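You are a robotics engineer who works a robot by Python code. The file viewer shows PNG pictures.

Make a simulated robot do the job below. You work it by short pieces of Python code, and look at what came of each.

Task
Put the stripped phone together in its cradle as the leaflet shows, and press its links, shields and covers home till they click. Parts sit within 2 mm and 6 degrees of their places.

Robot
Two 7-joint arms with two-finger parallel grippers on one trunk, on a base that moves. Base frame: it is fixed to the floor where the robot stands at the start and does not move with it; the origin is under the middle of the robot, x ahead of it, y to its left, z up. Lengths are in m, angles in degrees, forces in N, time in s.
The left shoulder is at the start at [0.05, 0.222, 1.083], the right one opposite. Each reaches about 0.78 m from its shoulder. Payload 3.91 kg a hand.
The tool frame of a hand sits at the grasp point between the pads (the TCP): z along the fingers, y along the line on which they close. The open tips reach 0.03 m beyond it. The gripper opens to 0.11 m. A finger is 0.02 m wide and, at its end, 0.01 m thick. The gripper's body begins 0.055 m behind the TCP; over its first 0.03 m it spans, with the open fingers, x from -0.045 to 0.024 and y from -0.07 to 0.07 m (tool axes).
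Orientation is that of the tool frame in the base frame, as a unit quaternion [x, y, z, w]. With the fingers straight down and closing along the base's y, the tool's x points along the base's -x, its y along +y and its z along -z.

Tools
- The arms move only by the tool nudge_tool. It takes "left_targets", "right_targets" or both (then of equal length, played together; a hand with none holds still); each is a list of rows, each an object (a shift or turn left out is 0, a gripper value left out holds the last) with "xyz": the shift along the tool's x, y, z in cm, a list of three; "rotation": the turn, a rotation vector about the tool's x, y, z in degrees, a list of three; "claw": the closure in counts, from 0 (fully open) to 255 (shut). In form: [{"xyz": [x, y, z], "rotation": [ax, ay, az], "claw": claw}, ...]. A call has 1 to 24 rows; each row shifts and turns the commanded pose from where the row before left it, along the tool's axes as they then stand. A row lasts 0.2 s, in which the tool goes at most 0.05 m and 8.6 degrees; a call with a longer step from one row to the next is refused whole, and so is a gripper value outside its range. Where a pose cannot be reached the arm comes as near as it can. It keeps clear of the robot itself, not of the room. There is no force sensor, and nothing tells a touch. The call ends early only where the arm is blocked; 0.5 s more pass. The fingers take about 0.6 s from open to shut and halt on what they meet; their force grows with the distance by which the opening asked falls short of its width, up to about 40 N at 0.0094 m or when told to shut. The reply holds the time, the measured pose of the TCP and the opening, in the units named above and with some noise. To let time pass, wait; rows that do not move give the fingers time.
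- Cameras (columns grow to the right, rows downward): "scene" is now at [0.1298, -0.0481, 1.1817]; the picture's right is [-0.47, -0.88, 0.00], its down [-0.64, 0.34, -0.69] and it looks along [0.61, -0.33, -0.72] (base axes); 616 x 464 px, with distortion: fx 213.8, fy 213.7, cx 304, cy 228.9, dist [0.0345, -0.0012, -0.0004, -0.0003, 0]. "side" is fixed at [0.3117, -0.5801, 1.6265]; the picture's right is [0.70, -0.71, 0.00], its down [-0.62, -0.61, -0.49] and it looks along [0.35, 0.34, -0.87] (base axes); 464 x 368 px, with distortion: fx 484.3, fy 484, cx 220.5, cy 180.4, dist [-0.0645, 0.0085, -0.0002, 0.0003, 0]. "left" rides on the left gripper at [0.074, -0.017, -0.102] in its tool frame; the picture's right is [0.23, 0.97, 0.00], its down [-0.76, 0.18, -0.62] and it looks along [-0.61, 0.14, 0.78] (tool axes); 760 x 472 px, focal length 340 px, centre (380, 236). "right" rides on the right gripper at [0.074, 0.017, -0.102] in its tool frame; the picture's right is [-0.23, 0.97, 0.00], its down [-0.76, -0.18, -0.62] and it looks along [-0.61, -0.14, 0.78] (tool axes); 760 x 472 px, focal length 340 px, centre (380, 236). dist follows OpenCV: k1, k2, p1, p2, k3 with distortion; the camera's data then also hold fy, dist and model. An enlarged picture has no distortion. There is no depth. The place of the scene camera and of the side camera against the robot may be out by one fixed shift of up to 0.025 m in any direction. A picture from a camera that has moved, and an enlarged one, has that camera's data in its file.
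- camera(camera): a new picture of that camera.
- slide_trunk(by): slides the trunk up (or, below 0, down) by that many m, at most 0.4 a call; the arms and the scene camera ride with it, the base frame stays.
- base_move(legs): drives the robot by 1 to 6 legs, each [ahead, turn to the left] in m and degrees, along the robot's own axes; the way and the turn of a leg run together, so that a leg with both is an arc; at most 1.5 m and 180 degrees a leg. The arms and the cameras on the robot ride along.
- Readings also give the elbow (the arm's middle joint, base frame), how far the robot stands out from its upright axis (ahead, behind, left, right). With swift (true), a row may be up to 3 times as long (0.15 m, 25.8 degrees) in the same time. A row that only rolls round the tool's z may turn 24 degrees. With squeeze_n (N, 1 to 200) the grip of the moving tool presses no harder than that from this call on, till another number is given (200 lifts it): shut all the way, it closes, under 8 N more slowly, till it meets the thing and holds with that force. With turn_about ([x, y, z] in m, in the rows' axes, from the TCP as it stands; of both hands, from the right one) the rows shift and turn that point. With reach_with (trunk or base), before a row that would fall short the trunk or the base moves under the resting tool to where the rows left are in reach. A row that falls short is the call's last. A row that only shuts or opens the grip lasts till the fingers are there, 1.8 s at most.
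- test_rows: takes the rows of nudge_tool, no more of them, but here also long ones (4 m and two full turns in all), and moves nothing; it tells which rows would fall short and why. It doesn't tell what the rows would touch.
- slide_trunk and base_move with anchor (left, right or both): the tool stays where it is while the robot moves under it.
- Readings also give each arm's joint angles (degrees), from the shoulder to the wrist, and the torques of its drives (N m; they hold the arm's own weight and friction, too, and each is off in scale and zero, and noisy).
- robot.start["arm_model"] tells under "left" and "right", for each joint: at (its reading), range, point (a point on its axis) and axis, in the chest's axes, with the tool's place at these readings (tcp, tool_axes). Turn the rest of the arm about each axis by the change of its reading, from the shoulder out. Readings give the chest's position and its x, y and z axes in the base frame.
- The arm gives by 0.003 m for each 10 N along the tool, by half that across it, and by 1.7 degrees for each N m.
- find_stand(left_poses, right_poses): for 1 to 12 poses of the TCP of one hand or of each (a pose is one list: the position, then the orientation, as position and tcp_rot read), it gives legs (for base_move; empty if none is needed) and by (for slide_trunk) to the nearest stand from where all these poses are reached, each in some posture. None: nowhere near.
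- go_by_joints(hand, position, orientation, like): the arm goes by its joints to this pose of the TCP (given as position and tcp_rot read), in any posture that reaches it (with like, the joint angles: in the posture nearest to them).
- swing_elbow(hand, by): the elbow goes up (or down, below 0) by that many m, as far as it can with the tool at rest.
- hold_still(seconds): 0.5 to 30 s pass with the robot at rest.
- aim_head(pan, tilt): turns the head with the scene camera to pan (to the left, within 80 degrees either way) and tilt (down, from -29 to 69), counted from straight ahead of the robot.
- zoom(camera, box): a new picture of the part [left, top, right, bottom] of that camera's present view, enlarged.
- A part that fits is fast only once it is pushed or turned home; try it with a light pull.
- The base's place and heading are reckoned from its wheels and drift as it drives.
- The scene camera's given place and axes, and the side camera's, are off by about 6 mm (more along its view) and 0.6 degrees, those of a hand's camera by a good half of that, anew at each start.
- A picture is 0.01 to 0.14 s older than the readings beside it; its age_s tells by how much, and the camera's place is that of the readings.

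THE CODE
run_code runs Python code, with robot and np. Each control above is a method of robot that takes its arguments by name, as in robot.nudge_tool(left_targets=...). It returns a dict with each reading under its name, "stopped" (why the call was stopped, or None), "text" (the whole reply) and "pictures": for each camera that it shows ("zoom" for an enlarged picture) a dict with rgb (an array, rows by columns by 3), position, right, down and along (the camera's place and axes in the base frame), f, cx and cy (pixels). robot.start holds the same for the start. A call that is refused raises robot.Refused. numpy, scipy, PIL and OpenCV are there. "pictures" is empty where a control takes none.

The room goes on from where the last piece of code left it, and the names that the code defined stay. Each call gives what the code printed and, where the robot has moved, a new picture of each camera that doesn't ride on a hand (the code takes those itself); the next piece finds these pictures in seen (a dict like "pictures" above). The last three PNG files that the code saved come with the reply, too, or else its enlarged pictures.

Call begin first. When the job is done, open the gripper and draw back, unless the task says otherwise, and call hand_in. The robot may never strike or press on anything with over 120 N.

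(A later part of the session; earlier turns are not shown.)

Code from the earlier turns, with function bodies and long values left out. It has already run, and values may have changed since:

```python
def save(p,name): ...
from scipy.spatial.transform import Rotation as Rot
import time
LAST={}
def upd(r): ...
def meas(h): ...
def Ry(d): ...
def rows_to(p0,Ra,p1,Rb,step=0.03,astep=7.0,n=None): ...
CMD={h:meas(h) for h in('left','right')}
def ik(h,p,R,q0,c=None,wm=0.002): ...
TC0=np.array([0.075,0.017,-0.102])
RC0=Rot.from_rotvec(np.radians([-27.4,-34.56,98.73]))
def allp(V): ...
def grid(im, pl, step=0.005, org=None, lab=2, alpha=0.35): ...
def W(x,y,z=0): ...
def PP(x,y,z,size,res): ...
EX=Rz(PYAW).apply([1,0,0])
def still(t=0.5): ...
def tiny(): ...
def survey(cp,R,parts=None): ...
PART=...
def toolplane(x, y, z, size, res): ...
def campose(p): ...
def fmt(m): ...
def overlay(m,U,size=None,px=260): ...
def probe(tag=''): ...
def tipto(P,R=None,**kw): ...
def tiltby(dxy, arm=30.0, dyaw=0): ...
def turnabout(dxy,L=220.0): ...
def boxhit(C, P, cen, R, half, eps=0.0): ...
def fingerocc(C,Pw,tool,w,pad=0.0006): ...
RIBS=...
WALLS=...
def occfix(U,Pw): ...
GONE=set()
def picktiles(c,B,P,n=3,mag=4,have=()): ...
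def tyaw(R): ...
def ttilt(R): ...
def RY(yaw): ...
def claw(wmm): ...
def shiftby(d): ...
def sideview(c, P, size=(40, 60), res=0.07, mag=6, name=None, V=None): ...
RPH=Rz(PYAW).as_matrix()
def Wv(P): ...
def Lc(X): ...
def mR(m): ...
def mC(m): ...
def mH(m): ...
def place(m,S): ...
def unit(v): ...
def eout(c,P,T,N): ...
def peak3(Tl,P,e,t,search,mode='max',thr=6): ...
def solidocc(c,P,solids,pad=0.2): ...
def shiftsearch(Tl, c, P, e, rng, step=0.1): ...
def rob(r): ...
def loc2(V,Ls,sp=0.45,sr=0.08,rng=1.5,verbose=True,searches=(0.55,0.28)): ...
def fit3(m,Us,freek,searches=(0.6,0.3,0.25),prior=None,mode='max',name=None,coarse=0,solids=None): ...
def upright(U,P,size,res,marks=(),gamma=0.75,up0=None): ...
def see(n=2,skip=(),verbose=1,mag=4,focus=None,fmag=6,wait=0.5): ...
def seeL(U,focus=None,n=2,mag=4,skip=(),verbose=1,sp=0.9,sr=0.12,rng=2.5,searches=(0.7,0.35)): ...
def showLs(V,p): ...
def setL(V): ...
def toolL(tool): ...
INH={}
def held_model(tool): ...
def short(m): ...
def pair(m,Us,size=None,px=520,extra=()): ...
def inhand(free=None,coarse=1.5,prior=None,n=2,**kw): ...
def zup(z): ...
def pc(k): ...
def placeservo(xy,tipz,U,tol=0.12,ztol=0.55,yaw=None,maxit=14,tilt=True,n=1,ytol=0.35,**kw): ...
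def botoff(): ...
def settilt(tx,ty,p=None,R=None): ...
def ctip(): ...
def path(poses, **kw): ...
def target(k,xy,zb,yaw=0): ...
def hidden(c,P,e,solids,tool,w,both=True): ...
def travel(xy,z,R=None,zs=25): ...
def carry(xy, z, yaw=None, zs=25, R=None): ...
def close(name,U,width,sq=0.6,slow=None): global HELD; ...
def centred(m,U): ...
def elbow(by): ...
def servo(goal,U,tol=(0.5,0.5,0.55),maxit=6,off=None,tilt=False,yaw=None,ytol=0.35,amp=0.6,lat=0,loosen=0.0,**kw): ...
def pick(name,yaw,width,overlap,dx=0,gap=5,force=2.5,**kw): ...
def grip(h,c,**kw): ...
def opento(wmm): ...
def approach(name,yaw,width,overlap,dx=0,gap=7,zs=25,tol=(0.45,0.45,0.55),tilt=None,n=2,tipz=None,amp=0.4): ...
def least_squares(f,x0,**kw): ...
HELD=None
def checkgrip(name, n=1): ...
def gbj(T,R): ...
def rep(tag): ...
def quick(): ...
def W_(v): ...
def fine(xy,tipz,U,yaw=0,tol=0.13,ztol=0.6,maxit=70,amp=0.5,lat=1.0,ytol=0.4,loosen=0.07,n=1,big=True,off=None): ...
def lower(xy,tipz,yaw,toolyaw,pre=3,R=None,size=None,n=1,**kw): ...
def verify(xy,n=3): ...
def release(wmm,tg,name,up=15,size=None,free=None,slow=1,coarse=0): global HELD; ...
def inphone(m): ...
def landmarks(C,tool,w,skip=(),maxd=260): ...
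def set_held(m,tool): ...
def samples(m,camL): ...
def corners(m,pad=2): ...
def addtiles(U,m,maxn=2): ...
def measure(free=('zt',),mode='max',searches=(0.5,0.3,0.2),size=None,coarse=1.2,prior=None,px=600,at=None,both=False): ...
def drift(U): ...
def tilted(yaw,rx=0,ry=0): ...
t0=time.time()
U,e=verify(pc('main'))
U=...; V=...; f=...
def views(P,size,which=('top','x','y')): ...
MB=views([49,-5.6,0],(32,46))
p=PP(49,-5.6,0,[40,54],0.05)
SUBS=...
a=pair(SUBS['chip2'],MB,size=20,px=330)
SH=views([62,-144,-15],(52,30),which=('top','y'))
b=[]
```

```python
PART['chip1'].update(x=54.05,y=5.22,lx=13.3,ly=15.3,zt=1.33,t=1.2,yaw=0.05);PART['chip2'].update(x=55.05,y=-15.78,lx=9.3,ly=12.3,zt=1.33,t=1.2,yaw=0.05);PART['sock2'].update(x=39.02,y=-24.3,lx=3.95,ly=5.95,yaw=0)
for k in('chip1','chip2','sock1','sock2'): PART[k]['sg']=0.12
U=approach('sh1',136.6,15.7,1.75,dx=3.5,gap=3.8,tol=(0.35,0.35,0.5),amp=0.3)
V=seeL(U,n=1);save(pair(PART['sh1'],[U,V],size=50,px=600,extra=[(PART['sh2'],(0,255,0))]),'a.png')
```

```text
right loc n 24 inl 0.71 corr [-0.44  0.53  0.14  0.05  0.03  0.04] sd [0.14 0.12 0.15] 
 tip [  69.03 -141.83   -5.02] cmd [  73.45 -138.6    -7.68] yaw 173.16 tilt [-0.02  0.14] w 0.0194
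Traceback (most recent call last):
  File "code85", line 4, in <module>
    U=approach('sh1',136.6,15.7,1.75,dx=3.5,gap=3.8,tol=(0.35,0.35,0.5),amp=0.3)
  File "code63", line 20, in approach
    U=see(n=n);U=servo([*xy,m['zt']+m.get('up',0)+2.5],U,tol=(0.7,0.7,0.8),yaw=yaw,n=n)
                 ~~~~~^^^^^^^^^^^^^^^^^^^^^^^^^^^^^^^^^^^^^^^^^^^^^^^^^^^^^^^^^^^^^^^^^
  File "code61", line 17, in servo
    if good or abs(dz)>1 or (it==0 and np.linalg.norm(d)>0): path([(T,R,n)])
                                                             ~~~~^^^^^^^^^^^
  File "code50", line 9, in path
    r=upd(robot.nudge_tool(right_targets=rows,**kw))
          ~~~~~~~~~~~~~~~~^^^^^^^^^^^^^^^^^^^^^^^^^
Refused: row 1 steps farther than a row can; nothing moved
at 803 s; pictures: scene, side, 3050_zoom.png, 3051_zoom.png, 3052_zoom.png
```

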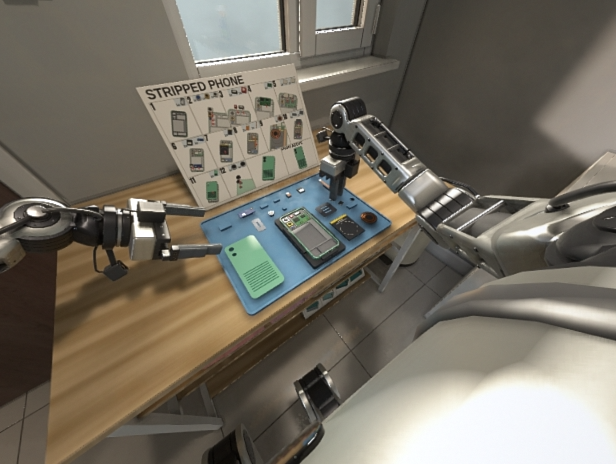

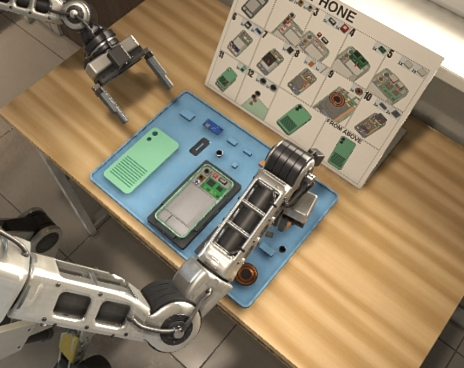

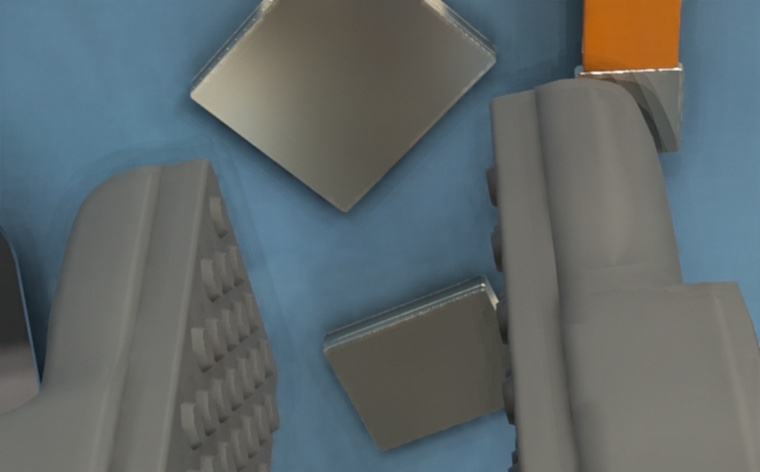

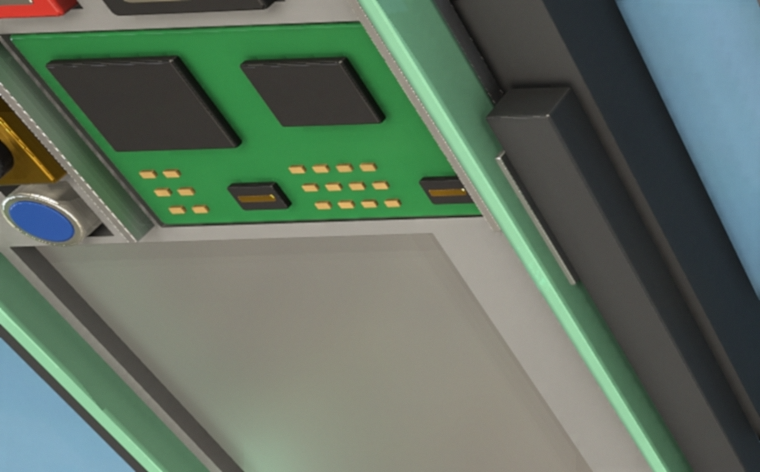

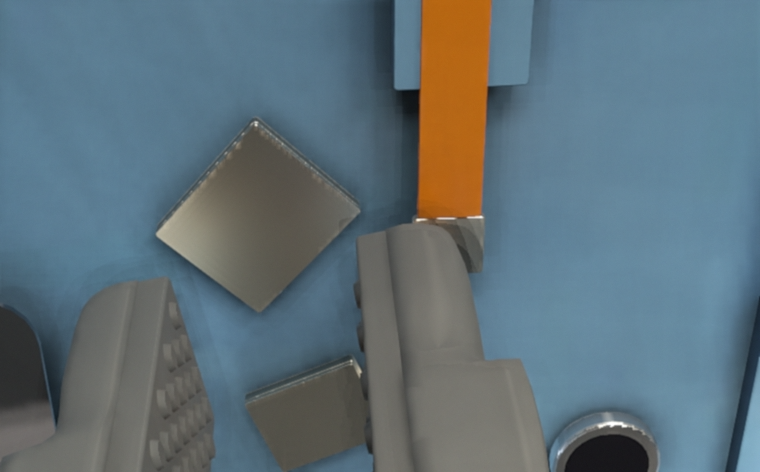

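```python
print(LAST['right_joint angles'],LAST['right_elbow'])
r=upd(robot.nudge_tool(right_targets=[{'xyz':[0,0,-2.5]},{'xyz':[0,0,-2.5]}]));print(r['text'][:900])
CMD['right']=meas('right')
def guard(h):
    pm,Rm=meas(h);p,R=CMD[h];d=np.linalg.norm(pm-p);a=np.degrees((Rm*R.inv()).magnitude())
    if d>GUARD or a>2.5:
        print(LAST['text'][:400]);raise RuntimeError('off command by %.1f mm %.1f deg'%(d*1e3,a))
GUARD=0.007
def move(h,p=None,R=None,step=0.03,astep=7.0,claw=None,quiet=False,**kw):
    p0,Ra=CMD[h];p=p0 if p is None else np.array(p,float);R=Ra if R is None else R
    if h=='right' and abs(tyaw(R)-tyaw(Ra))>150:
        ym=(tyaw(R)+tyaw(Ra))/2;move(h,(p+p0)/2,RY(ym),step,astep,quiet=True);p0,Ra=CMD[h]
    rows=rows_to(p0,Ra,p,R,step,astep)
    for i in range(0,len(rows),24):
        r=upd(robot.nudge_tool(**{h+'_targets':rows[i:i+24]},**kw))
        if r['stopped']:
            print('STOPPED',r['stopped']);CMD[h]=meas(h);print(r['text']);raise RuntimeError('stopped')
    CMD[h]=(p,R);guard(h);return r
move('right',Wv([70,-130,75]),RY(90));move('right',Wv([70,-130,75]),RY(0));print(LAST['right_joint angles'],LAST['right_elbow'])
q,e_,mg=ik('right',CMD['right'][0],RY(0),[80,57,-93,108,80,-81,52]);print(q,mg)
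tiny()
```

```text
[36.1, 39.1, -14.6, 80.8, 43.1, -109.6, 171.3] [0.3646, -0.4033, 0.9053]
time_s: 804.0
left_position: [0.637, -0.0246, 0.8487]
left_tcp_rot: [0.618, 0.619, -0.342, 0.343]
left_width: 0.1099
left_joint angles: [74.0, 31.8, -92.3, 87.3, -53.0, 36.8, 117.1]
left_joint torques: [11.21, -0.17, 7.29, 0.89, 0.48, -0.51, 0.07]
left_elbow: [0.4672, 0.3615, 1.0071]
right_position: [0.644, -0.3935, 0.8397]
right_tcp_rot: [0.992, 0.126, 0.0, -0.001]
right_width: 0.0194
right_joint angles: [40.1, 39.8, -13.5, 82.9, 44.3, -115.9, 172.0]
right_joint torques: [11.12, 5.43, 3.36, 3.13, -0.13, 0.14, 0.06]
right_elbow: [0.3777, -0.4099, 0.9172]
right hand out of reach, approached as far as the arm can: row 2 (row 2: joint 6, 7 at its end (1 is at the shoulder); short by 0.009 m and 0.0 degrees)
right joints allow a turn about the tool's z of: [0.0, -350.0]
trunk travel left (down, up): [-0.325, 0.157]
robot x, y, heading: [0.1636, 0.001, 0.1]
stands out: [0.58, 0.293, 0.425, 0.
[54.2, 54.8, -45.8, 84.7, 68.7, -100.8, 16.3] [0.3712, -0.4568, 0.9876]
[ 83.0785  61.1974 -88.9814  84.5287  87.1581 -84.6624  19.4454] 30.337563212666012
at 815 s; pictures: scene, side, t.png
```

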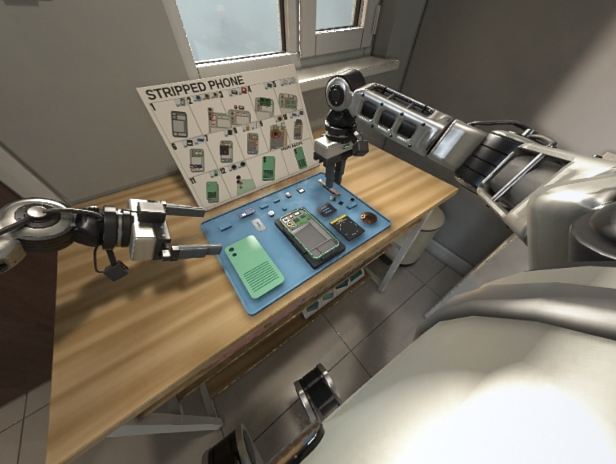

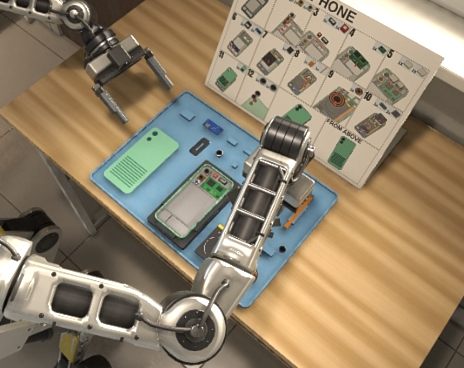

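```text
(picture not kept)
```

```python
def resync(T=None,R=None):
    T=ctip() if T is None else np.array(T,float);R=CMD['right'][1] if R is None else R
    p=Wv(T)-R.apply([0,0,0.03]);j=list(LAST['right_joint angles'])
    q,e_,mg=ik('right',p,R,[80,57,-93,100,80,-81,j[6]])
    r=upd(robot.go_by_joints(hand='right',position=[float(a) for a in p],orientation=[float(a) for a in R.as_quat()],like=[float(a) for a in q]));CMD['right']=(p,R);guard('right');print('resync',LAST['right_joint angles'],r['stopped'])
resync([70,-130,70],RY(0))
U=approach('sh1',136.6,15.7,1.75,dx=3.5,gap=3.8,tol=(0.35,0.35,0.5),amp=0.3)
V=seeL(U,n=1);save(pair(PART['sh1'],[U,V],size=50,px=600,extra=[(PART['sh2'],(0,255,0))]),'a.png');print(LAST['right_joint angles'])
```

```text
resync [83.0, 61.8, -84.8, 85.7, 86.6, -88.8, 19.9] None
right loc n 129 inl 0.99 corr [-0.4   0.16  0.14  0.07  0.01 -0.06] sd [0.06 0.05 0.1 ] 
 tip [  72.85 -138.42   -6.82] cmd [  73.45 -138.6    -7.68] yaw 136.55 tilt [-0.13  0.01] w 0.0194
  servo 2 ok err [-0.23  0.12 -0.61] yawerr 0.06 tip [  73.68 -138.72  -11.57] tilt [-0.1 -0. ] n 130 inl 0.96 sd [0.05 0.05 0.09] 
  servo 12 NOT OK err [0.07 0.82 0.57] yawerr 0.25 tip [  73.38 -139.42  -17.  ] tilt [0.2 0. ] n 68 inl 0.85 sd [0.06 0.06 0.13] [[-0.64, -0.63, 0.17], [-0.51, -0.4, -0.09], [-0.1, 0.27, -0.67], [-0.34, 0.4, 0.39], [0.22, 0.38, 0.15], [-0.16, 0.66, 0.23], [-0.07, 0.48, 0.39], [0.07, 0.82, 0.57]]
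left loc n 364 inl 0.96 corr [ 0.21 -0.98  1.38  0.01 -0.06 -0.05] sd [0.19 0.22 0.17] 
[76.9, 59.3, -91.2, 79.3, 85.5, -76.4, -119.8]
at 839 s; pictures: scene, side, a.png
```

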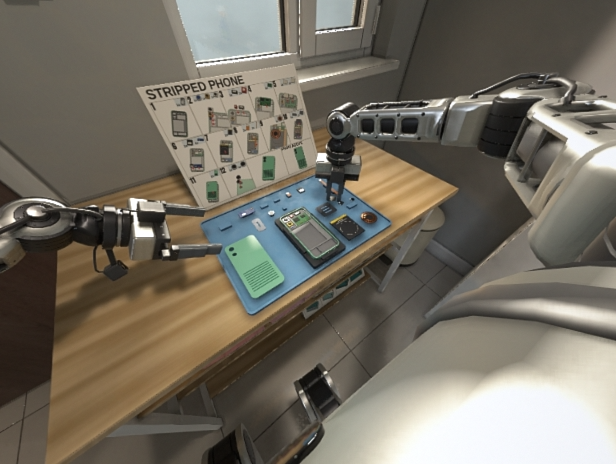

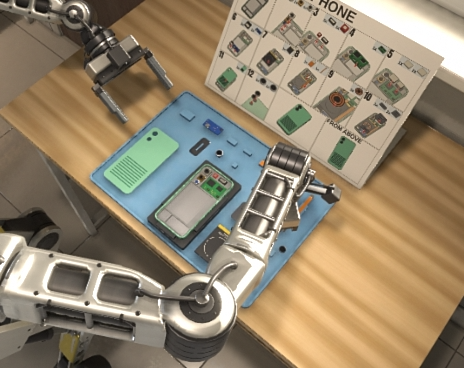

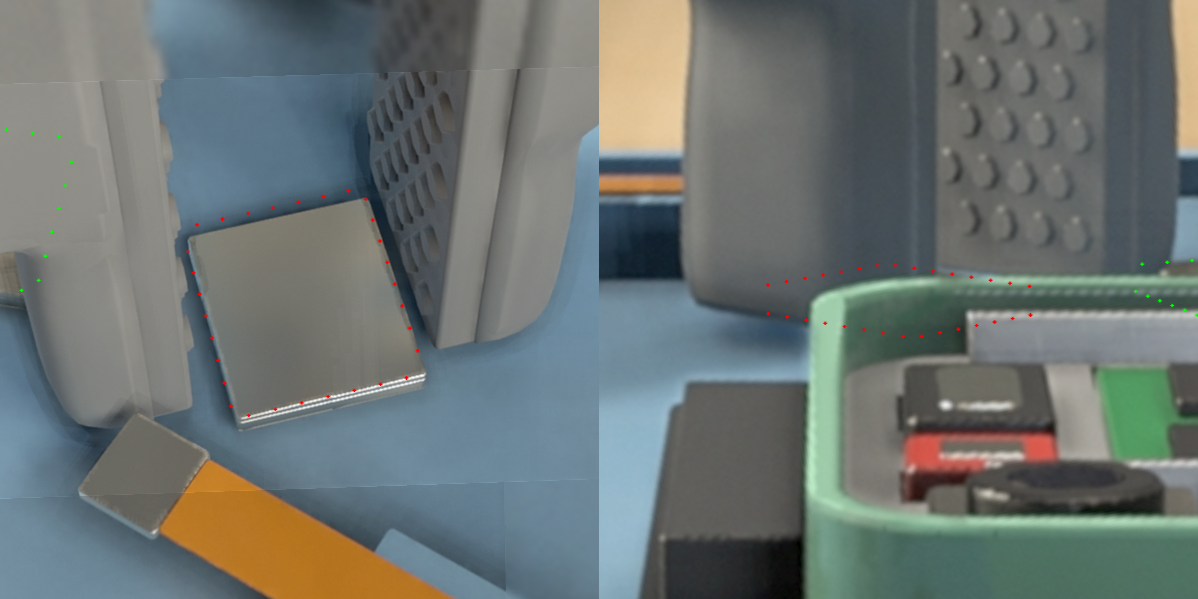

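```python
close('sh1',U,15.7,slow=1)
grip('right',255,squeeze_n=2);still(0.5);print(LAST['right_width'])
shiftby([0,0,4]);still();print(LAST['right_width'])
U=see();m=centred(held_model(U['tool']),U);save(pair(m,[U],size=40,px=600),'a.png')
```

```text
off at grip [ 2.99 -0.   -1.23] w 0.0157
0.0157
0.0156
right loc n 95 inl 0.97 corr [ 0.43  0.63  0.87  0.15 -0.08  0.03] sd [0.06 0.05 0.1 ] 
 tip [  71.98 -140.65  -15.39] cmd [  72.52 -141.62  -17.68] yaw 136.63 tilt [0.23 0.05] w 0.0156
at 845 s; pictures: scene, side, a.png
```

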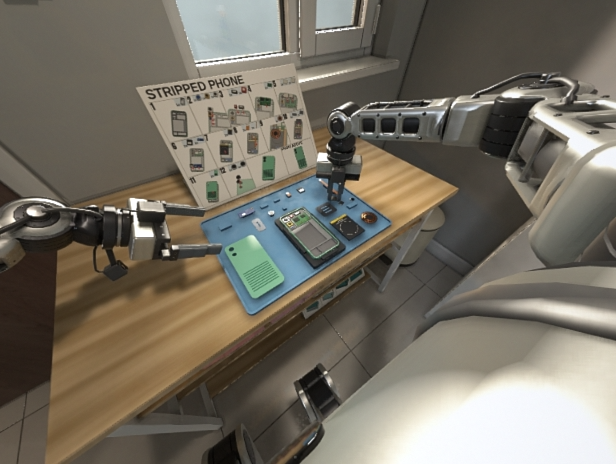

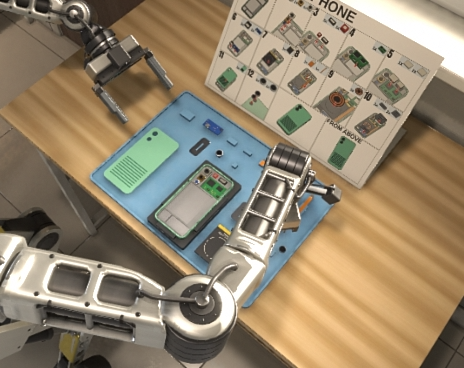

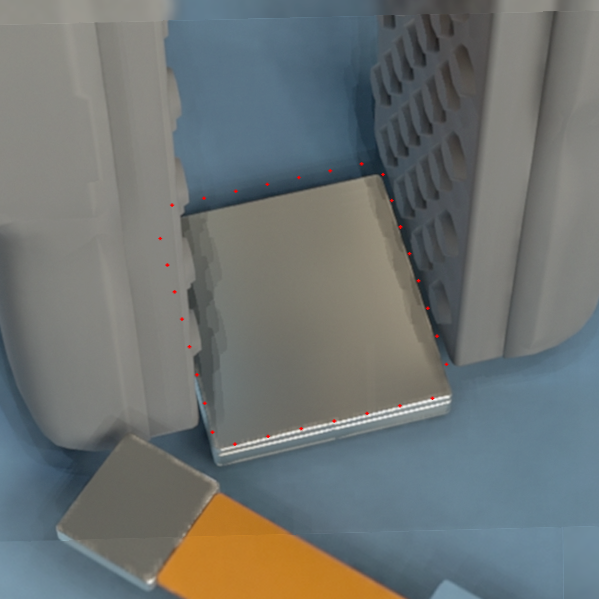

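```python
INH['off'][0]+=1.0
zup(25);resync()
U,V,f=measure(['zt','rx','ry','t'],at=(54,5,26,90),mode='max',coarse=1.5)
```

```text
resync [80.5, 61.2, -88.8, 82.1, 86.3, -82.2, -119.6] None
right loc n 271 inl 0.94 corr [-0.68 -0.14  0.32  0.06  0.02 -0.09] sd [0.02 0.03 0.06] 
 tip [52.3   9.21 26.41] cmd [54.    8.99 26.  ] yaw 90.05 tilt [0.06 0.17] w 0.0157
left loc n 379 inl 0.94 corr [ 0.1  -0.69  1.45  0.01 -0.06 -0.03] sd [0.28 0.33 0.24] 
pred x=52.36 y=5.22 zt=28.71 yaw=0.32 rx=0.32 ry=0.12 zb=26.55
fit  x=52.36 y=5.72 zt=27.58 yaw=0.32 rx=1.33 ry=0.10 zb=24.93 n[15, 15] inl[15, 15] sd[0.04, 0.05, 0.31, 0.41, 0.09] t=2.65 sticks out 1.47
at 849 s; pictures: scene, side, a.png
```

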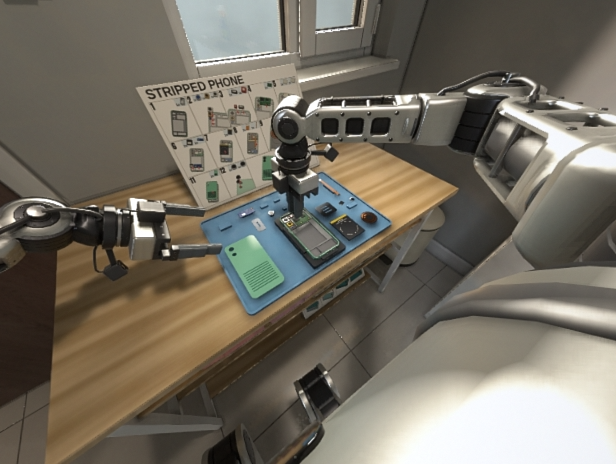

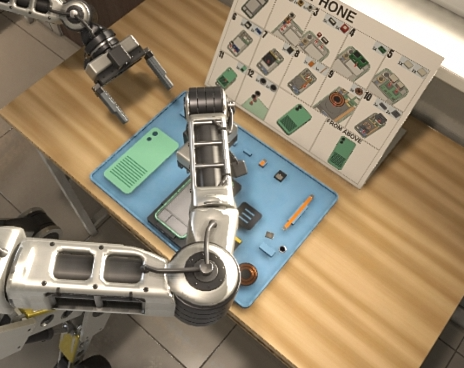

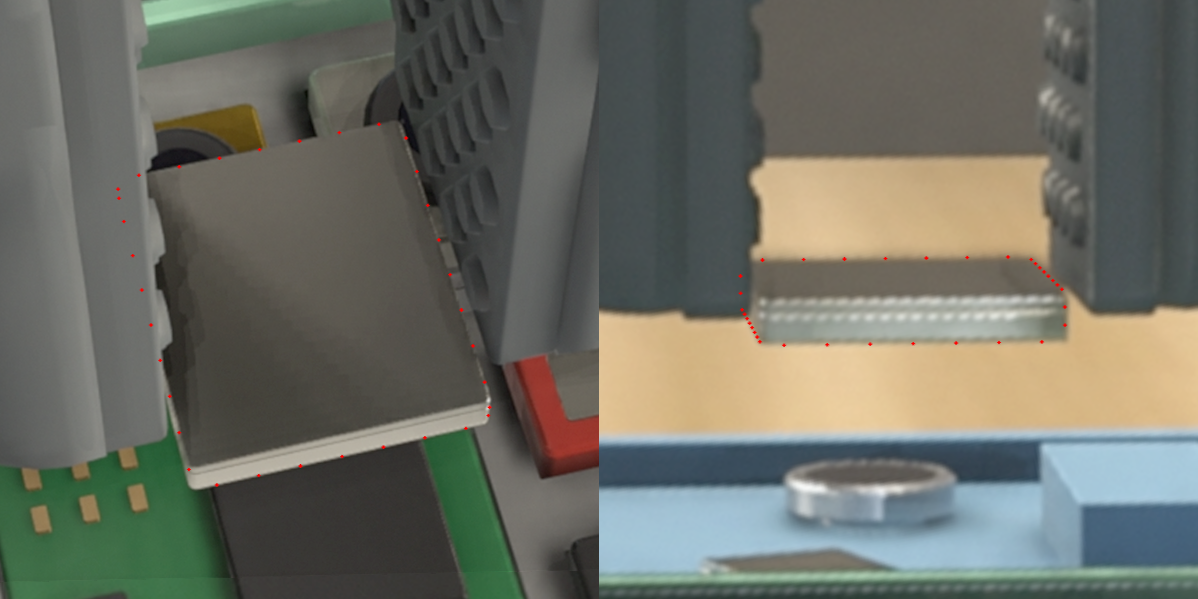

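```python
g=dict(f);g.update(t=2.4,rx=0,zt=f['zt']-0.1);g=fit3(g,[U,V],['y','zt','rx'],name=HELD,searches=(0.25,0.2),prior=dict(rx=2));print(short(g));set_held(g,U['tool']);print(INH['off'])
PART['sh1'].update(t=2.4,lx=15.7,ly=17.7);PART['sh2'].update(t=2.4,zt=-14.45)
xy=np.array([PART['chip1']['x'],PART['chip1']['y']])
U=lower(xy,3.9,0,90,n=2,ytol=0.4,ztol=0.55,tol=0.14,lat=0.8,amp=0.4)
U,e=verify(xy)
if np.abs(e).max()<0.22: U,V,f=release(19.2,target('sh1',xy,0.1),'sh1',free=['x','y','zt','yaw','rx','ry'])
```

```text
x=52.36 y=5.60 zt=27.44 yaw=0.32 rx=0.43 ry=0.10 zb=25.04 n[8, 15] inl[8, 14] sd[0.05, 0.03, 0.22]
[ 3.61   -0.0489  0.1569]
  servo 2 ok err [ 0.42 -0.25 -0.36] yawerr -0.37 tip [53.57  9.07  7.26] tilt [0.1 0.2] n 211 inl 0.94 sd [0.02 0.03 0.07] 
  fine 16 ok err [-0.12 -0.03  0.03] yawerr 0.02 tip [54.14  8.86  3.87] tilt [0. 0.] n 199 inl 0.94 sd [0.01 0.04 0.07] 
now x=54.17 y=5.25 zt=4.91 yaw=-0.02 rx=0.28 ry=0.14 zb=2.51 | drift along y 0.06 n[15] inl[8] sd[0.05]
verify err [-0.12 -0.05] bottom z 2.51 sd [0.01 0.03 0.06]
right loc n 230 inl 0.96 corr [-0.87  0.1   0.91  0.03  0.13 -0.22] sd [0.02 0.03 0.07] 
 tip [54.07  8.88 18.95] cmd [55.95  7.96 18.43] yaw 89.71 tilt [0.03 0.02] w 0.0199
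left loc n 377 inl 0.94 corr [ 0.1  -0.74  1.5   0.01 -0.05 -0.03] sd [0.27 0.32 0.22] 
target x=54.05 y=5.22 zt=2.50 yaw=0.00 rx=0.00 ry=0.00 zb=0.10 
fit    x=54.08 y=5.30 zt=2.74 yaw=-0.46 rx=1.82 ry=0.01 zb=0.34 n[30, 18] inl[24, 15] sd[0.04, 0.05, 0.06, 0.3, 0.44, 0.52]
at 880 s; pictures: scene, side, a.png
```

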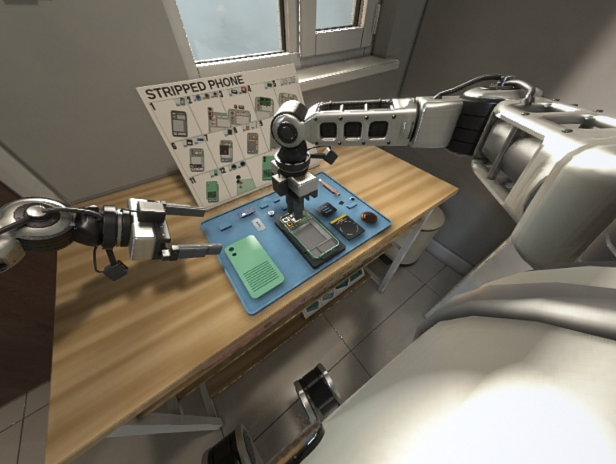

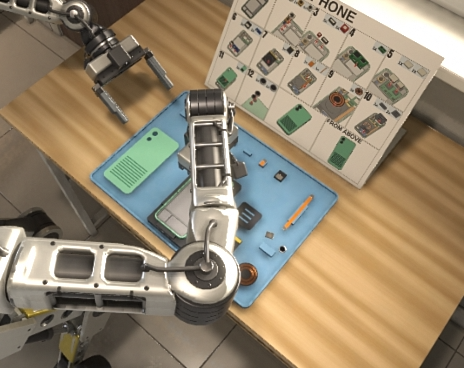

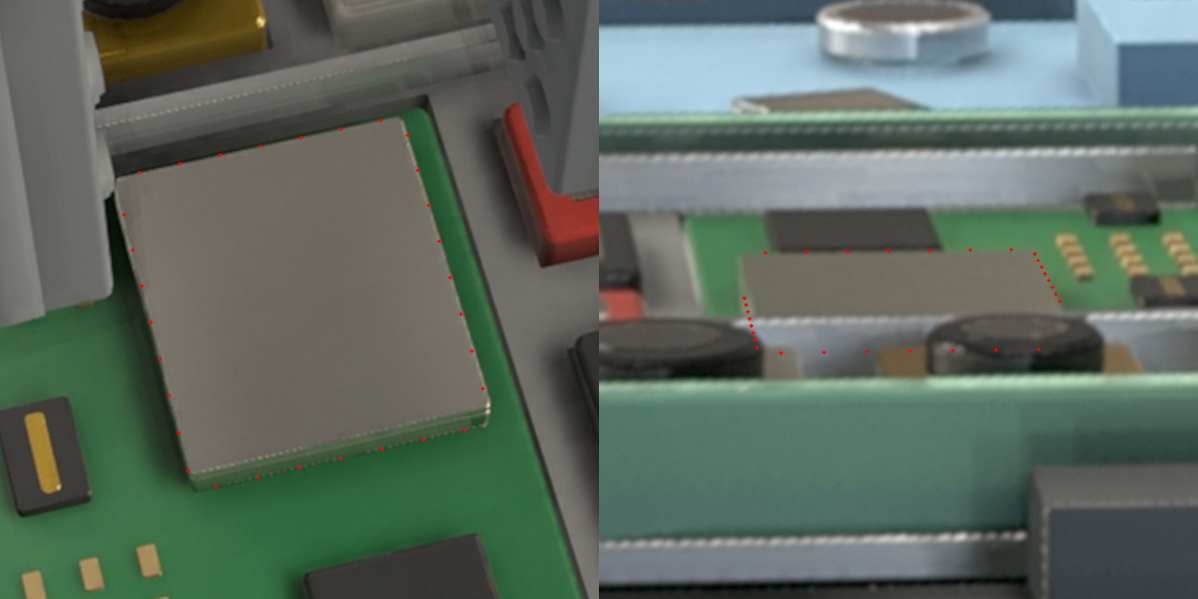

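```python
PART['sh1']=f;GONE.add('chip1');GONE.add('sh1')
def press(xy,ztop,depth,R,hold=0.8,log=True,n=1,steps=None):
    grip('right',255,squeeze_n=10)
    travel(xy,ztop+8,R);U=see(n=2,verbose=0)
    U=servo([*xy,ztop+2],U,tol=(0.55,0.55,0.7),maxit=4,n=2,amp=0.2)
    b=ctip()-U['tip'];T=ctip();tq0=np.array(LAST['right_joint torques']);out=[]
    for d in (steps or np.arange(0,depth+0.01,1)):
        path([(np.r_[T[:2],ztop-d+b[2]],CMD['right'][1],2)])
        if log:
            U=see(n=n,verbose=0);print('  over %.1f'%d,'tip',U['tip'].round(2),'F~%.1f'%((U['tip'][2]-(ztop-d))*3.33),'dtq',(np.array(LAST['right_joint torques'])-tq0).round(1)[:4],'inl %.2f'%U['inl'])
    still(hold);path([(np.r_[T[:2],ztop+1+b[2]],CMD['right'][1],4),(np.r_[T[:2],ztop+12+b[2]],CMD['right'][1],2)]);return U
def est(h,raw):
    o,Rc=raw;R=Rot.from_matrix(Rc)*RC0.inv();c=(o-R.apply(TC0),R)
    L=[meas(h),c]
    if np.linalg.norm(CMD[h][0]-(L[0][0]+L[1][0])/2)<0.0022: L.append(CMD[h])
    return np.mean([l[0] for l in L],0),Rot.from_quat([l[1].as_quat() for l in L]).mean()
U=press([54,4.8],2.6,6,RY(90))
opento(60);U=see(focus=mC(PART['sh1']));V=seeL(U,focus=mC(PART['sh1']),n=1)
f=fit3(PART['sh1'],[U,V],['x','y','zt','yaw','rx','ry'],name='sh1',searches=(0.6,0.3));print(short(f));save(pair(f,[U,V],px=600),'a.png')
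```

```text
servo 2 ok err [-0.42 -0.22 -0.17] yawerr 0.00 tip [54.42  5.02  4.77] tilt [0. 0.] n 232 inl 0.95 sd [0.01 0.04 0.07] 
  over 0.0 tip [54.39  5.13  2.6 ] F~-0.0 dtq [ 0.2  0.1  0.1 -0. ] inl 0.95
  over 1.0 tip [54.43  5.12  2.68] F~3.6 dtq [-0.1  0.3  0.1 -0.1] inl 0.96
  over 2.0 tip [54.94  5.62  1.72] F~3.7 dtq [-0.6  0.9 -0.5 -0. ] inl 0.94
  over 3.0 tip [55.01  5.52  1.81] F~7.4 dtq [-1.6 -0.  -1.3 -0.4] inl 0.99
  over 4.0 tip [55.01  5.52  1.8 ] F~10.7 dtq [-2.3 -0.2 -1.7 -0.4] inl 0.97
  over 5.0 tip [55.02  5.51  1.77] F~13.9 dtq [-3.  -0.3 -2.1 -0.6] inl 0.96
  over 6.0 tip [55.02  5.54  1.74] F~17.1 dtq [-3.6 -0.5 -2.6 -0.8] inl 0.98
right loc n 282 inl 0.91 corr [ 0.04 -0.97  0.12  0.    0.03 -0.18] sd [0.02 0.04 0.06] 
 tip [54.69  5.35 15.48] cmd [56.21  4.45 14.43] yaw 89.73 tilt [0.01 0.01] w 0.06
left loc n 377 inl 0.95 corr [ 0.01 -0.86  1.46  0.02 -0.05 -0.01] sd [0.28 0.32 0.23] 
x=53.82 y=5.33 zt=2.76 yaw=-0.06 rx=1.73 ry=0.19 zb=0.36 n[30, 17] inl[22, 16] sd[0.04, 0.05, 0.06, 0.35, 0.43, 0.5]
at 896 s; pictures: scene, side, a.png
```

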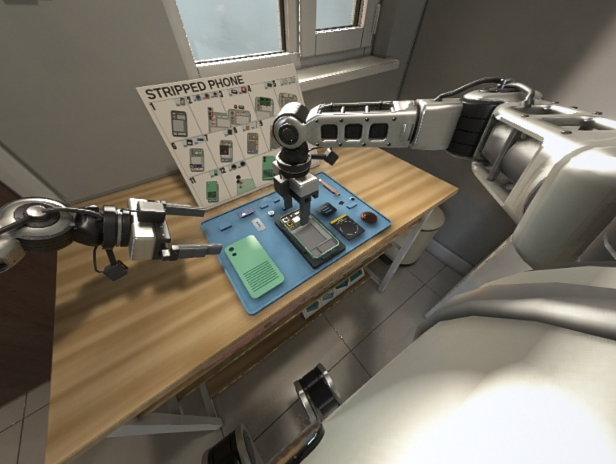

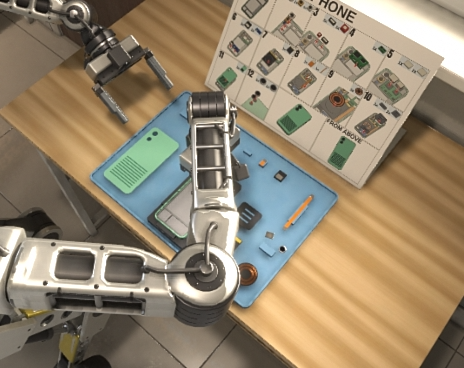

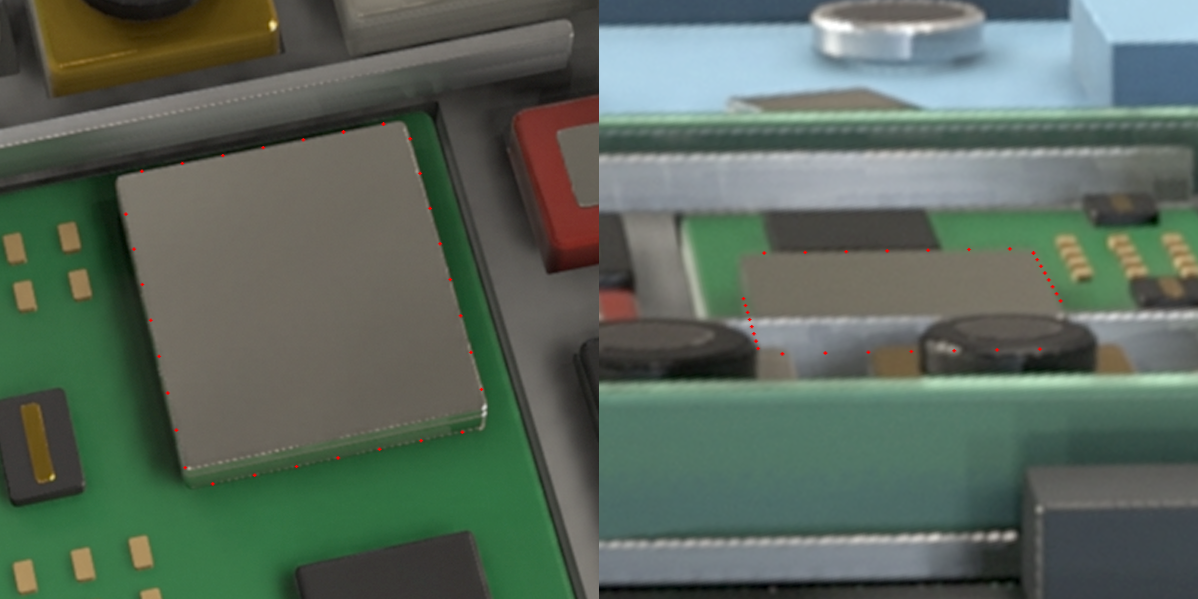

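```python
opento(110)
MB2=views([49,-5.6,0],(32,46),which=('top',))
travel([50,0],30,RY(0)*Ry(-25),zs=35);U=see(focus=[50,2,1]);MB2.append(U)
sol=[v for kk,v in PART.items() if kk not in('main','chip1','sh1','chip2','sock1','sock2')]+RIBS+WALLS
for k in('chip2','sock1','sock2'):
    m=fit3(PART[k],MB2,['x','y','zt'],searches=(0.5,0.25,0.2),solids=sol+[PART['sh1']],mode='first');print(k,short(m))
g=dict(PART['sh1'],rx=0,ry=0,zt=2.5);g=fit3(g,MB2,['x','y','zt','t','yaw','rx','ry'],searches=(0.5,0.25,0.2),solids=sol,prior=dict(t=0.3),mode='first');print(short(g),g['t'])
p=PP(49,-5.6,0,[36,50],0.07);a=grid(p.warp(allp(MB2[0])),p,0.002,W(0,0),1,0.12)
b=upright(U,[49,0,1],(20,44),0.035,[(g,(255,0,0))]);save(a,'a.png');save(b,'b.png');print(Lc(U['B']['position']))
```

```text
right loc n 277 inl 0.84 corr [-0.58 -0.26  0.7  -0.02  0.04 -0.1 ] sd [0.04 0.05 0.08] 
 tip [ 69.5  -17.92  35.22] cmd [ 71.  -17.6  35. ] yaw -0.17 tilt [-23.34   0.09] w 0.1097
left loc n 376 inl 0.98 corr [-0.08 -1.    1.46  0.02 -0.06 -0.01] sd [0.28 0.32 0.22] 
right loc n 270 inl 0.86 corr [ 0.24 -0.75  0.14  0.06 -0.01 -0.12] sd [0.06 0.03 0.05] 
 tip [49.81 -0.17 30.09] cmd [50.  0. 30.] yaw -0.18 tilt [24.14  0.03] w 0.1097
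chip2 x=54.81 y=-15.51 zt=1.40 yaw=0.05 zb=0.20 n[18, 12, 17] inl[17, 9, 17] sd[0.03, 0.04, 0.05]
sock1 x=38.79 y=0.44 zt=1.06 yaw=-0.02 zb=0.14 n[16, 11, 14] inl[16, 11, 14] sd[0.03, 0.03, 0.04]
sock2 x=38.84 y=-24.51 zt=0.97 yaw=0.00 zb=0.13 n[11, 14, 13] inl[7, 14, 11] sd[0.04, 0.06, 0.04]
x=53.67 y=5.42 zt=2.63 yaw=0.28 rx=0.49 ry=-0.34 zb=0.05 n[30, 16, 32] inl[18, 14, 32] sd[0.03, 0.03, 0.05, 0.11, 0.23, 0.34, 0.4] 2.584344072862028
[-76.0432  18.533  116.8544]
at 904 s; pictures: scene, side, a.png, b.png
```

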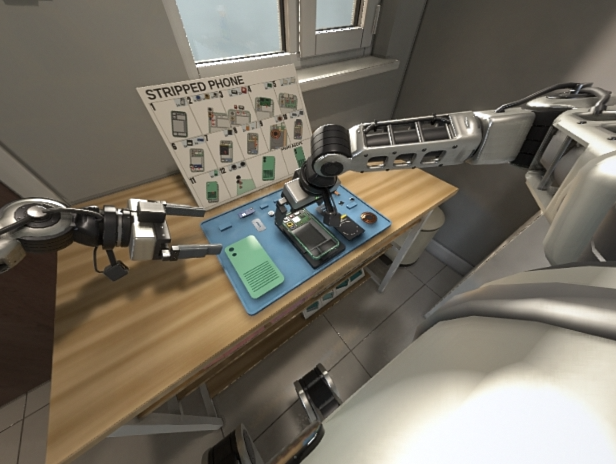

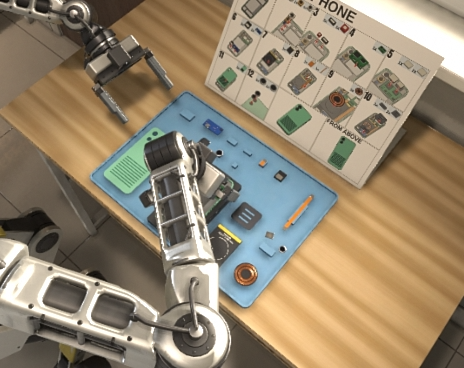

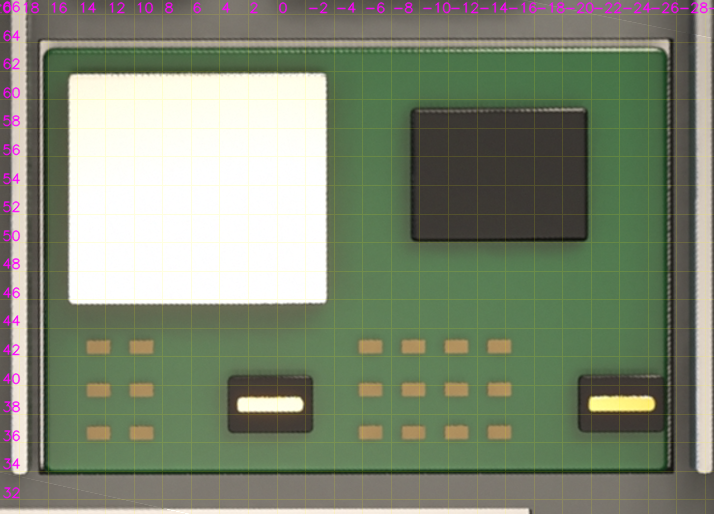

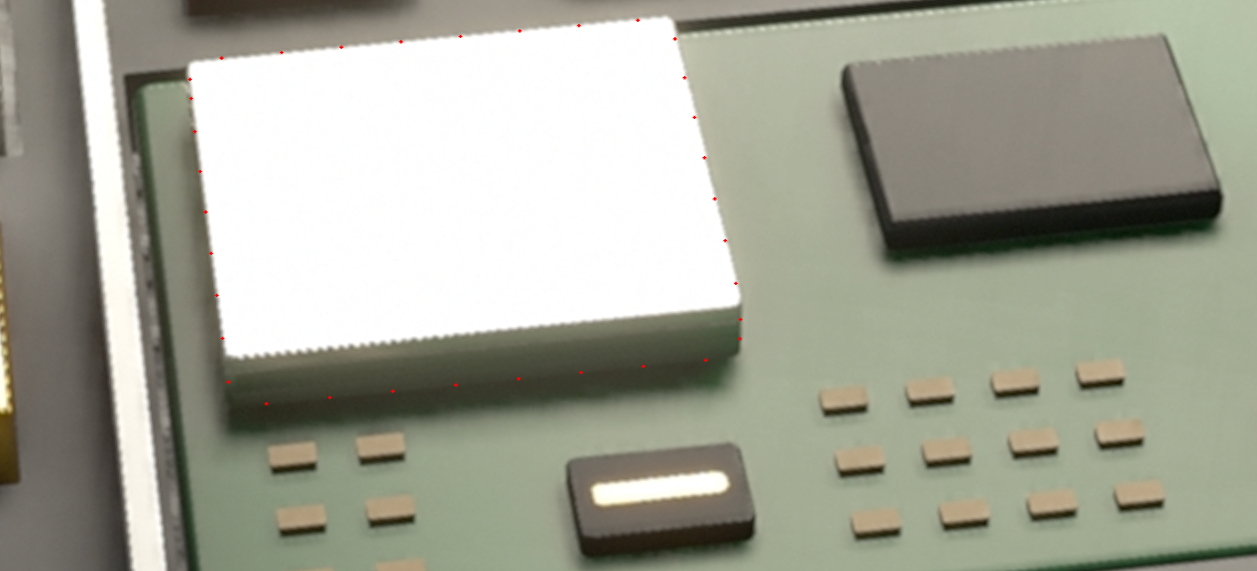

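```python
def boardstate(names=('chip2','sock1','sh1'),show=None):
    opento(110) if LAST['right_width']<0.1 else None
    Us=views([49,-5.6,0],(32,46),which=('top',))[:1];sol=[v for kk,v in PART.items() if kk not in('main','chip1','sh1','sh2','chip2','sock1','sock2')]+RIBS+WALLS;out={}
    for k in names:
        m=fit3(dict(PART[k],rx=0,ry=0),Us,['x','y','yaw'],searches=(0.9,0.3,0.2),solids=sol,mode='first' if k[:2]!='sh' else 'max');out[k]=m;print(' ',k,short(m))
    p=PP(49,-5.6,0,[36,50],0.06);save(grid(p.warp(allp(Us[0])),p,0.002,W(0,0),1,0.12),'a.png');return out
PART['sh1'].update(x=53.75,y=5.42,zt=2.55,t=2.45,rx=0,ry=0,yaw=0.1);PART['chip2'].update(x=54.8,y=-15.52);PART['sock1'].update(x=38.79,y=0.44);PART['sock2'].update(x=38.79,y=-24.06)
before=boardstate()
grip('right',255,squeeze_n=10);travel([33,5],8,RY(0));U=see(verbose=0)
U=servo([33.8,5,1.65],U,tol=(0.5,0.6,0.45),maxit=6,amp=0.2)
for i in range(5):
    if U['tip'][0]>36.9: break
    shiftby([0.8,0,0]);U=see(n=2,verbose=0);print('tip',U['tip'].round(2),'cmd',ctip().round(2))
shiftby([-3,0,0]);shiftby([0,0,10])
after=boardstate()
```

```text
right loc n 286 inl 0.90 corr [ 0.24 -0.21  1.52 -0.01 -0.02 -0.03] sd [0.04 0.05 0.07] 
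 tip [ 69.13 -17.28  35.92] cmd [ 71.  -17.6  35. ] yaw -0.10 tilt [-23.28  -0.05] w 0.1097
left loc n 379 inl 0.96 corr [ 0.08 -0.83  1.44  0.01 -0.06 -0.03] sd [0.27 0.31 0.22] 
  chip2 x=54.75 y=-15.49 zt=1.33 yaw=-0.10 rx=0.00 ry=0.00 zb=0.13 n[18] inl[18] sd[0.04, 0.04, 0.54]
  sock1 x=38.74 y=0.47 zt=1.07 yaw=-0.36 rx=0.00 ry=0.00 zb=0.15 n[16] inl[15] sd[0.05, 0.04, 1.32]
  sh1 x=53.67 y=5.48 zt=2.55 yaw=0.12 rx=0.00 ry=0.00 zb=0.10 n[30] inl[22] sd[0.04, 0.04, 0.36]
  servo 3 ok err [ 0.05 -0.52 -0.21] yawerr 0.00 tip [33.75  5.52  1.86] tilt [0.3 0. ] n 167 inl 0.99 sd [0.04 0.02 0.05] 
tip [35.19  5.76  1.88] cmd [35.19  5.23  1.  ]
tip [35.95  5.12  2.87] cmd [35.99  5.23  1.  ]
tip [35.37  5.33  2.17] cmd [36.79  5.23  1.  ]
tip [36.8   5.6   2.22] cmd [37.59  5.23  1.  ]
tip [36.75  5.53  2.17] cmd [38.39  5.23  1.  ]
right loc n 282 inl 0.91 corr [-0.53 -0.46  0.78 -0.04  0.02 -0.08] sd [0.04 0.05 0.08] 
 tip [ 70.04 -18.62  36.5 ] cmd [ 71.  -17.6  35. ] yaw -0.18 tilt [-23.32  -0.04] w 0.1099
left loc n 380 inl 0.94 corr [ 0.12 -0.59  1.63  0.02 -0.06 -0.04] sd [0.28 0.34 0.23] 
  chip2 x=55.07 y=-15.42 zt=1.33 yaw=-0.35 rx=0.00 ry=0.00 zb=0.13 n[18] inl[18] sd[0.04, 0.04, 0.54]
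  sock1 x=39.14 y=0.60 zt=1.07 yaw=-0.03 rx=0.00 ry=0.00 zb=0.15 n[16] inl[16] sd[0.05, 0.04, 1.33]
  sh1 x=54.26 y=5.56 zt=2.55 yaw=-0.14 rx=0.00 ry=0.00 zb=0.10 n[29] inl[22] sd[0.04, 0.04, 0.37]
at 928 s; pictures: scene, side, a.png
```

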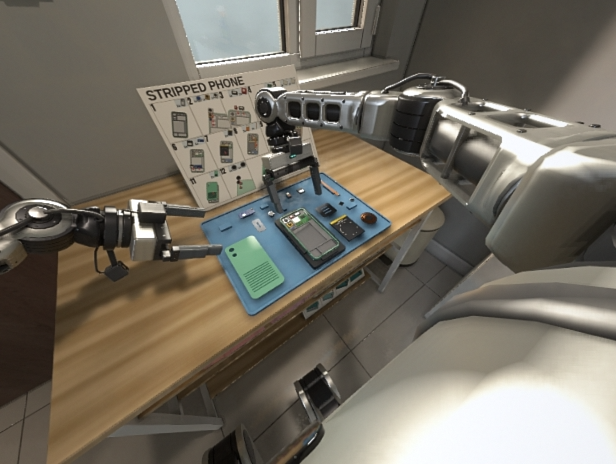

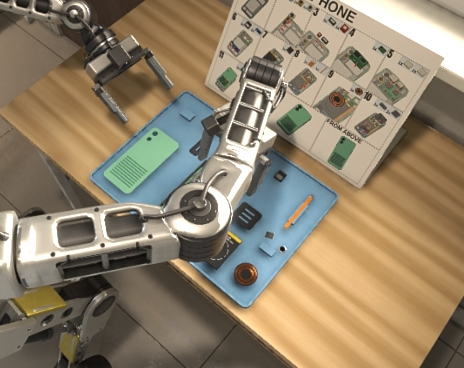

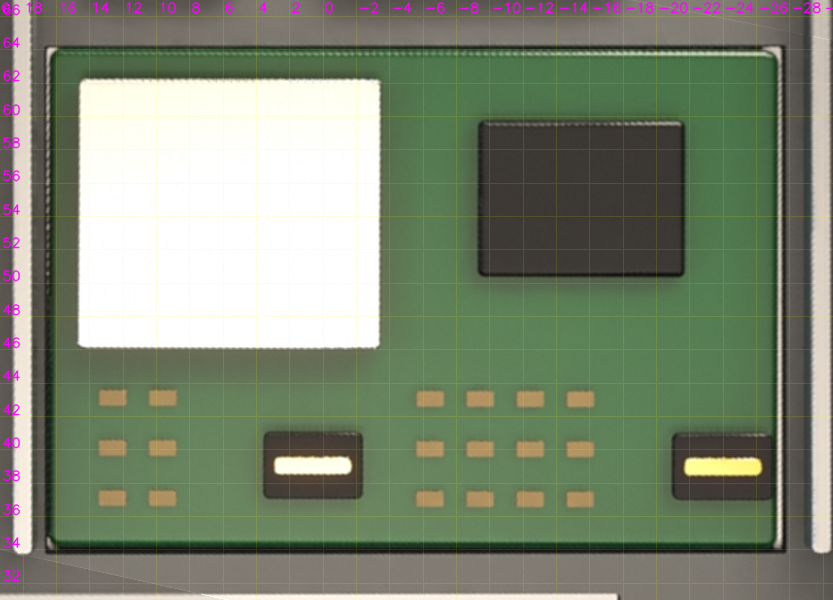

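```python
for k in after: PART[k].update(x=after[k]['x'],y=after[k]['y'])
PART['sock2'].update(x=39.1,y=-23.9);PART['main'].update(x=49.1,y=-5.47)
def cornerto(P,R,off,zs=35):
    o=RPH.T@R.apply(off);P=np.array(P,float)-o;travel(P[:2],P[2],R,zs=zs)
OFFC=np.array([-9.7,0,0]);Rp=RY(-90)*Ry(38)
opento(20);cornerto([54.26,2.25,9],Rp,OFFC);U=see()
U=servo([54.26,2.25,4.5],U,tol=(0.5,0.5,0.7),off=OFFC,maxit=5,amp=0.2,n=2)
U=servo([54.26,2.25,1.35],U,tol=(0.35,0.5,0.4),off=OFFC,maxit=12,amp=0.2,n=2)
V=seeL(U,focus=[54,3,2],n=1)
save(np.hstack([upright(U,[52,0,1],44,0.07,up0=EX),upright(V,[52,0,1],44,0.07)]),'a.png')
```

```text
right loc n 135 inl 0.84 corr [ 0.24  0.45  0.86  0.07  0.03 -0.1 ] sd [0.06 0.04 0.13] 
 tip [54.99 10.5  14.91] cmd [54.26  9.89 14.97] yaw -90.20 tilt [ 0.15 35.36] w 0.0191
  servo 4 ok err [ 0.26 -0.47 -0.3 ] yawerr 0.00 tip [54.02 10.37 10.76] tilt [ 0.1 35.2] n 212 inl 0.96 sd [0.03 0.04 0.12] 
  servo 7 ok err [0.14 0.24 0.27] yawerr 0.00 tip [54.15  9.65  7.06] tilt [ 0.1 35.3] n 206 inl 0.99 sd [0.03 0.04 0.12] 
left loc n 320 inl 0.97 corr [-0.05 -0.79  1.48  0.02 -0.06 -0.02] sd [0.28 0.36 0.24]
at 946 s; pictures: scene, side, a.png
```

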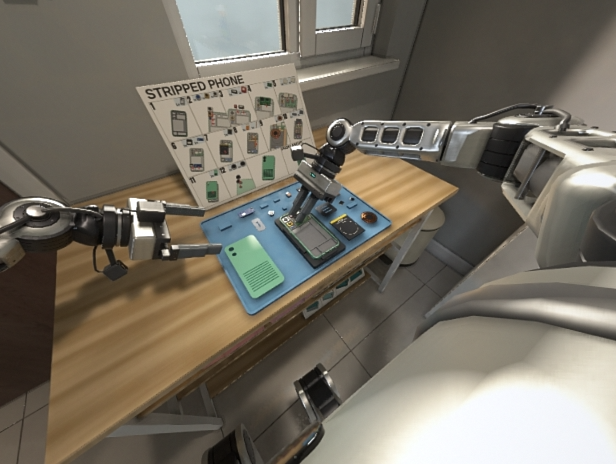

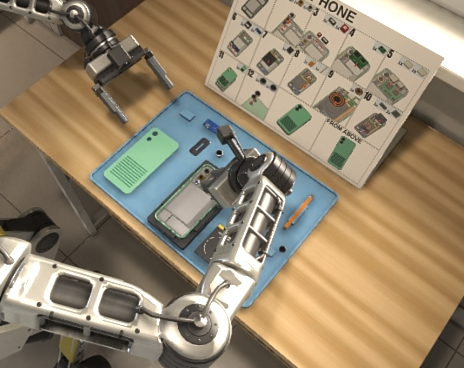

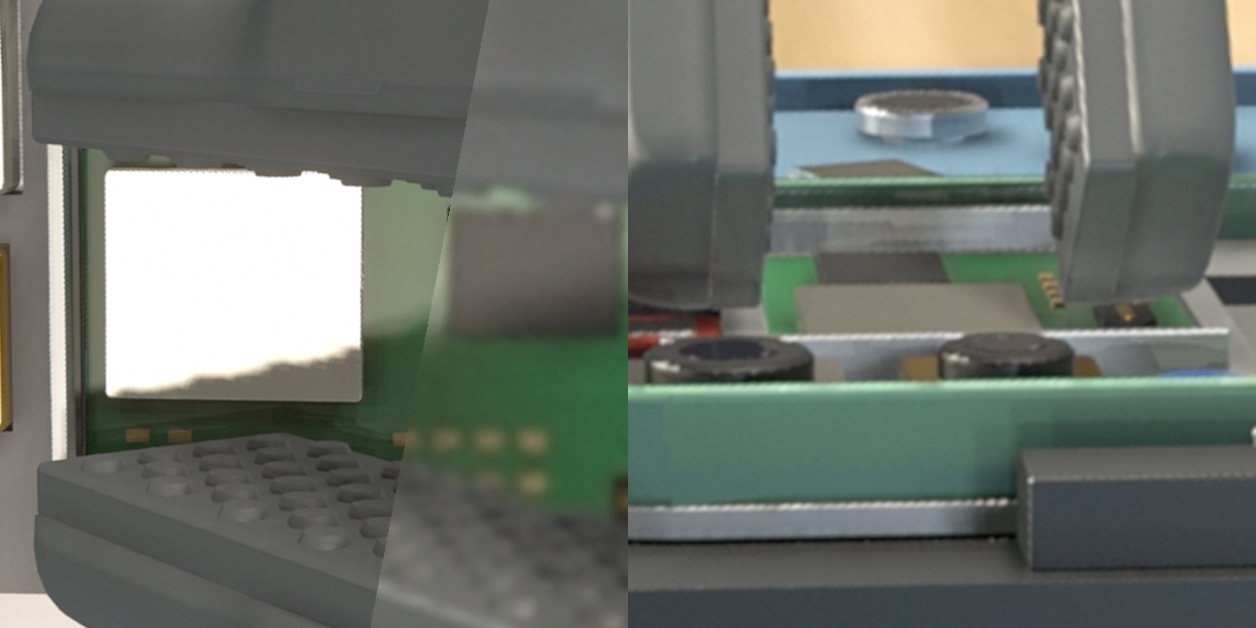

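```python
import inspect
def shot(tag=''):
    U=see(n=2,verbose=0,focus=[54,5,1.5]);V=seeL(U,focus=[54,5,1.5],n=1,verbose=0)
    t,R=toolL(U['tool']);print(tag,'corner',(t+R@np.array(OFFC)).round(2),'w',LAST['right_width'],'inl',round(U['inl'],2));return U,V
S0=shot('open')
grip('right',255,squeeze_n=1);still(1.5);grip('right',255,squeeze_n=3);still(0.5)
S1=shot('closed')
shiftby([0,0,1.0])
S2=shot('lifted')
def row(Ss,P=[52,0,1],size=40,px=500):
    return np.vstack([np.hstack([upright(S[i],np.array(P,float),size,size/px)[:px-1,:px-1] for S in Ss]) for i in (0,1)])
save(row([S0,S1,S2]),'a.png')
```

```text
open corner [54.09  1.95  1.09] w 0.0191 inl 0.99
closed corner [54.1   1.95  1.11] w 0.0158 inl 0.96
lifted corner [54.1   1.94  1.14] w 0.0158 inl 0.97
at 950 s; pictures: scene, side, a.png
```

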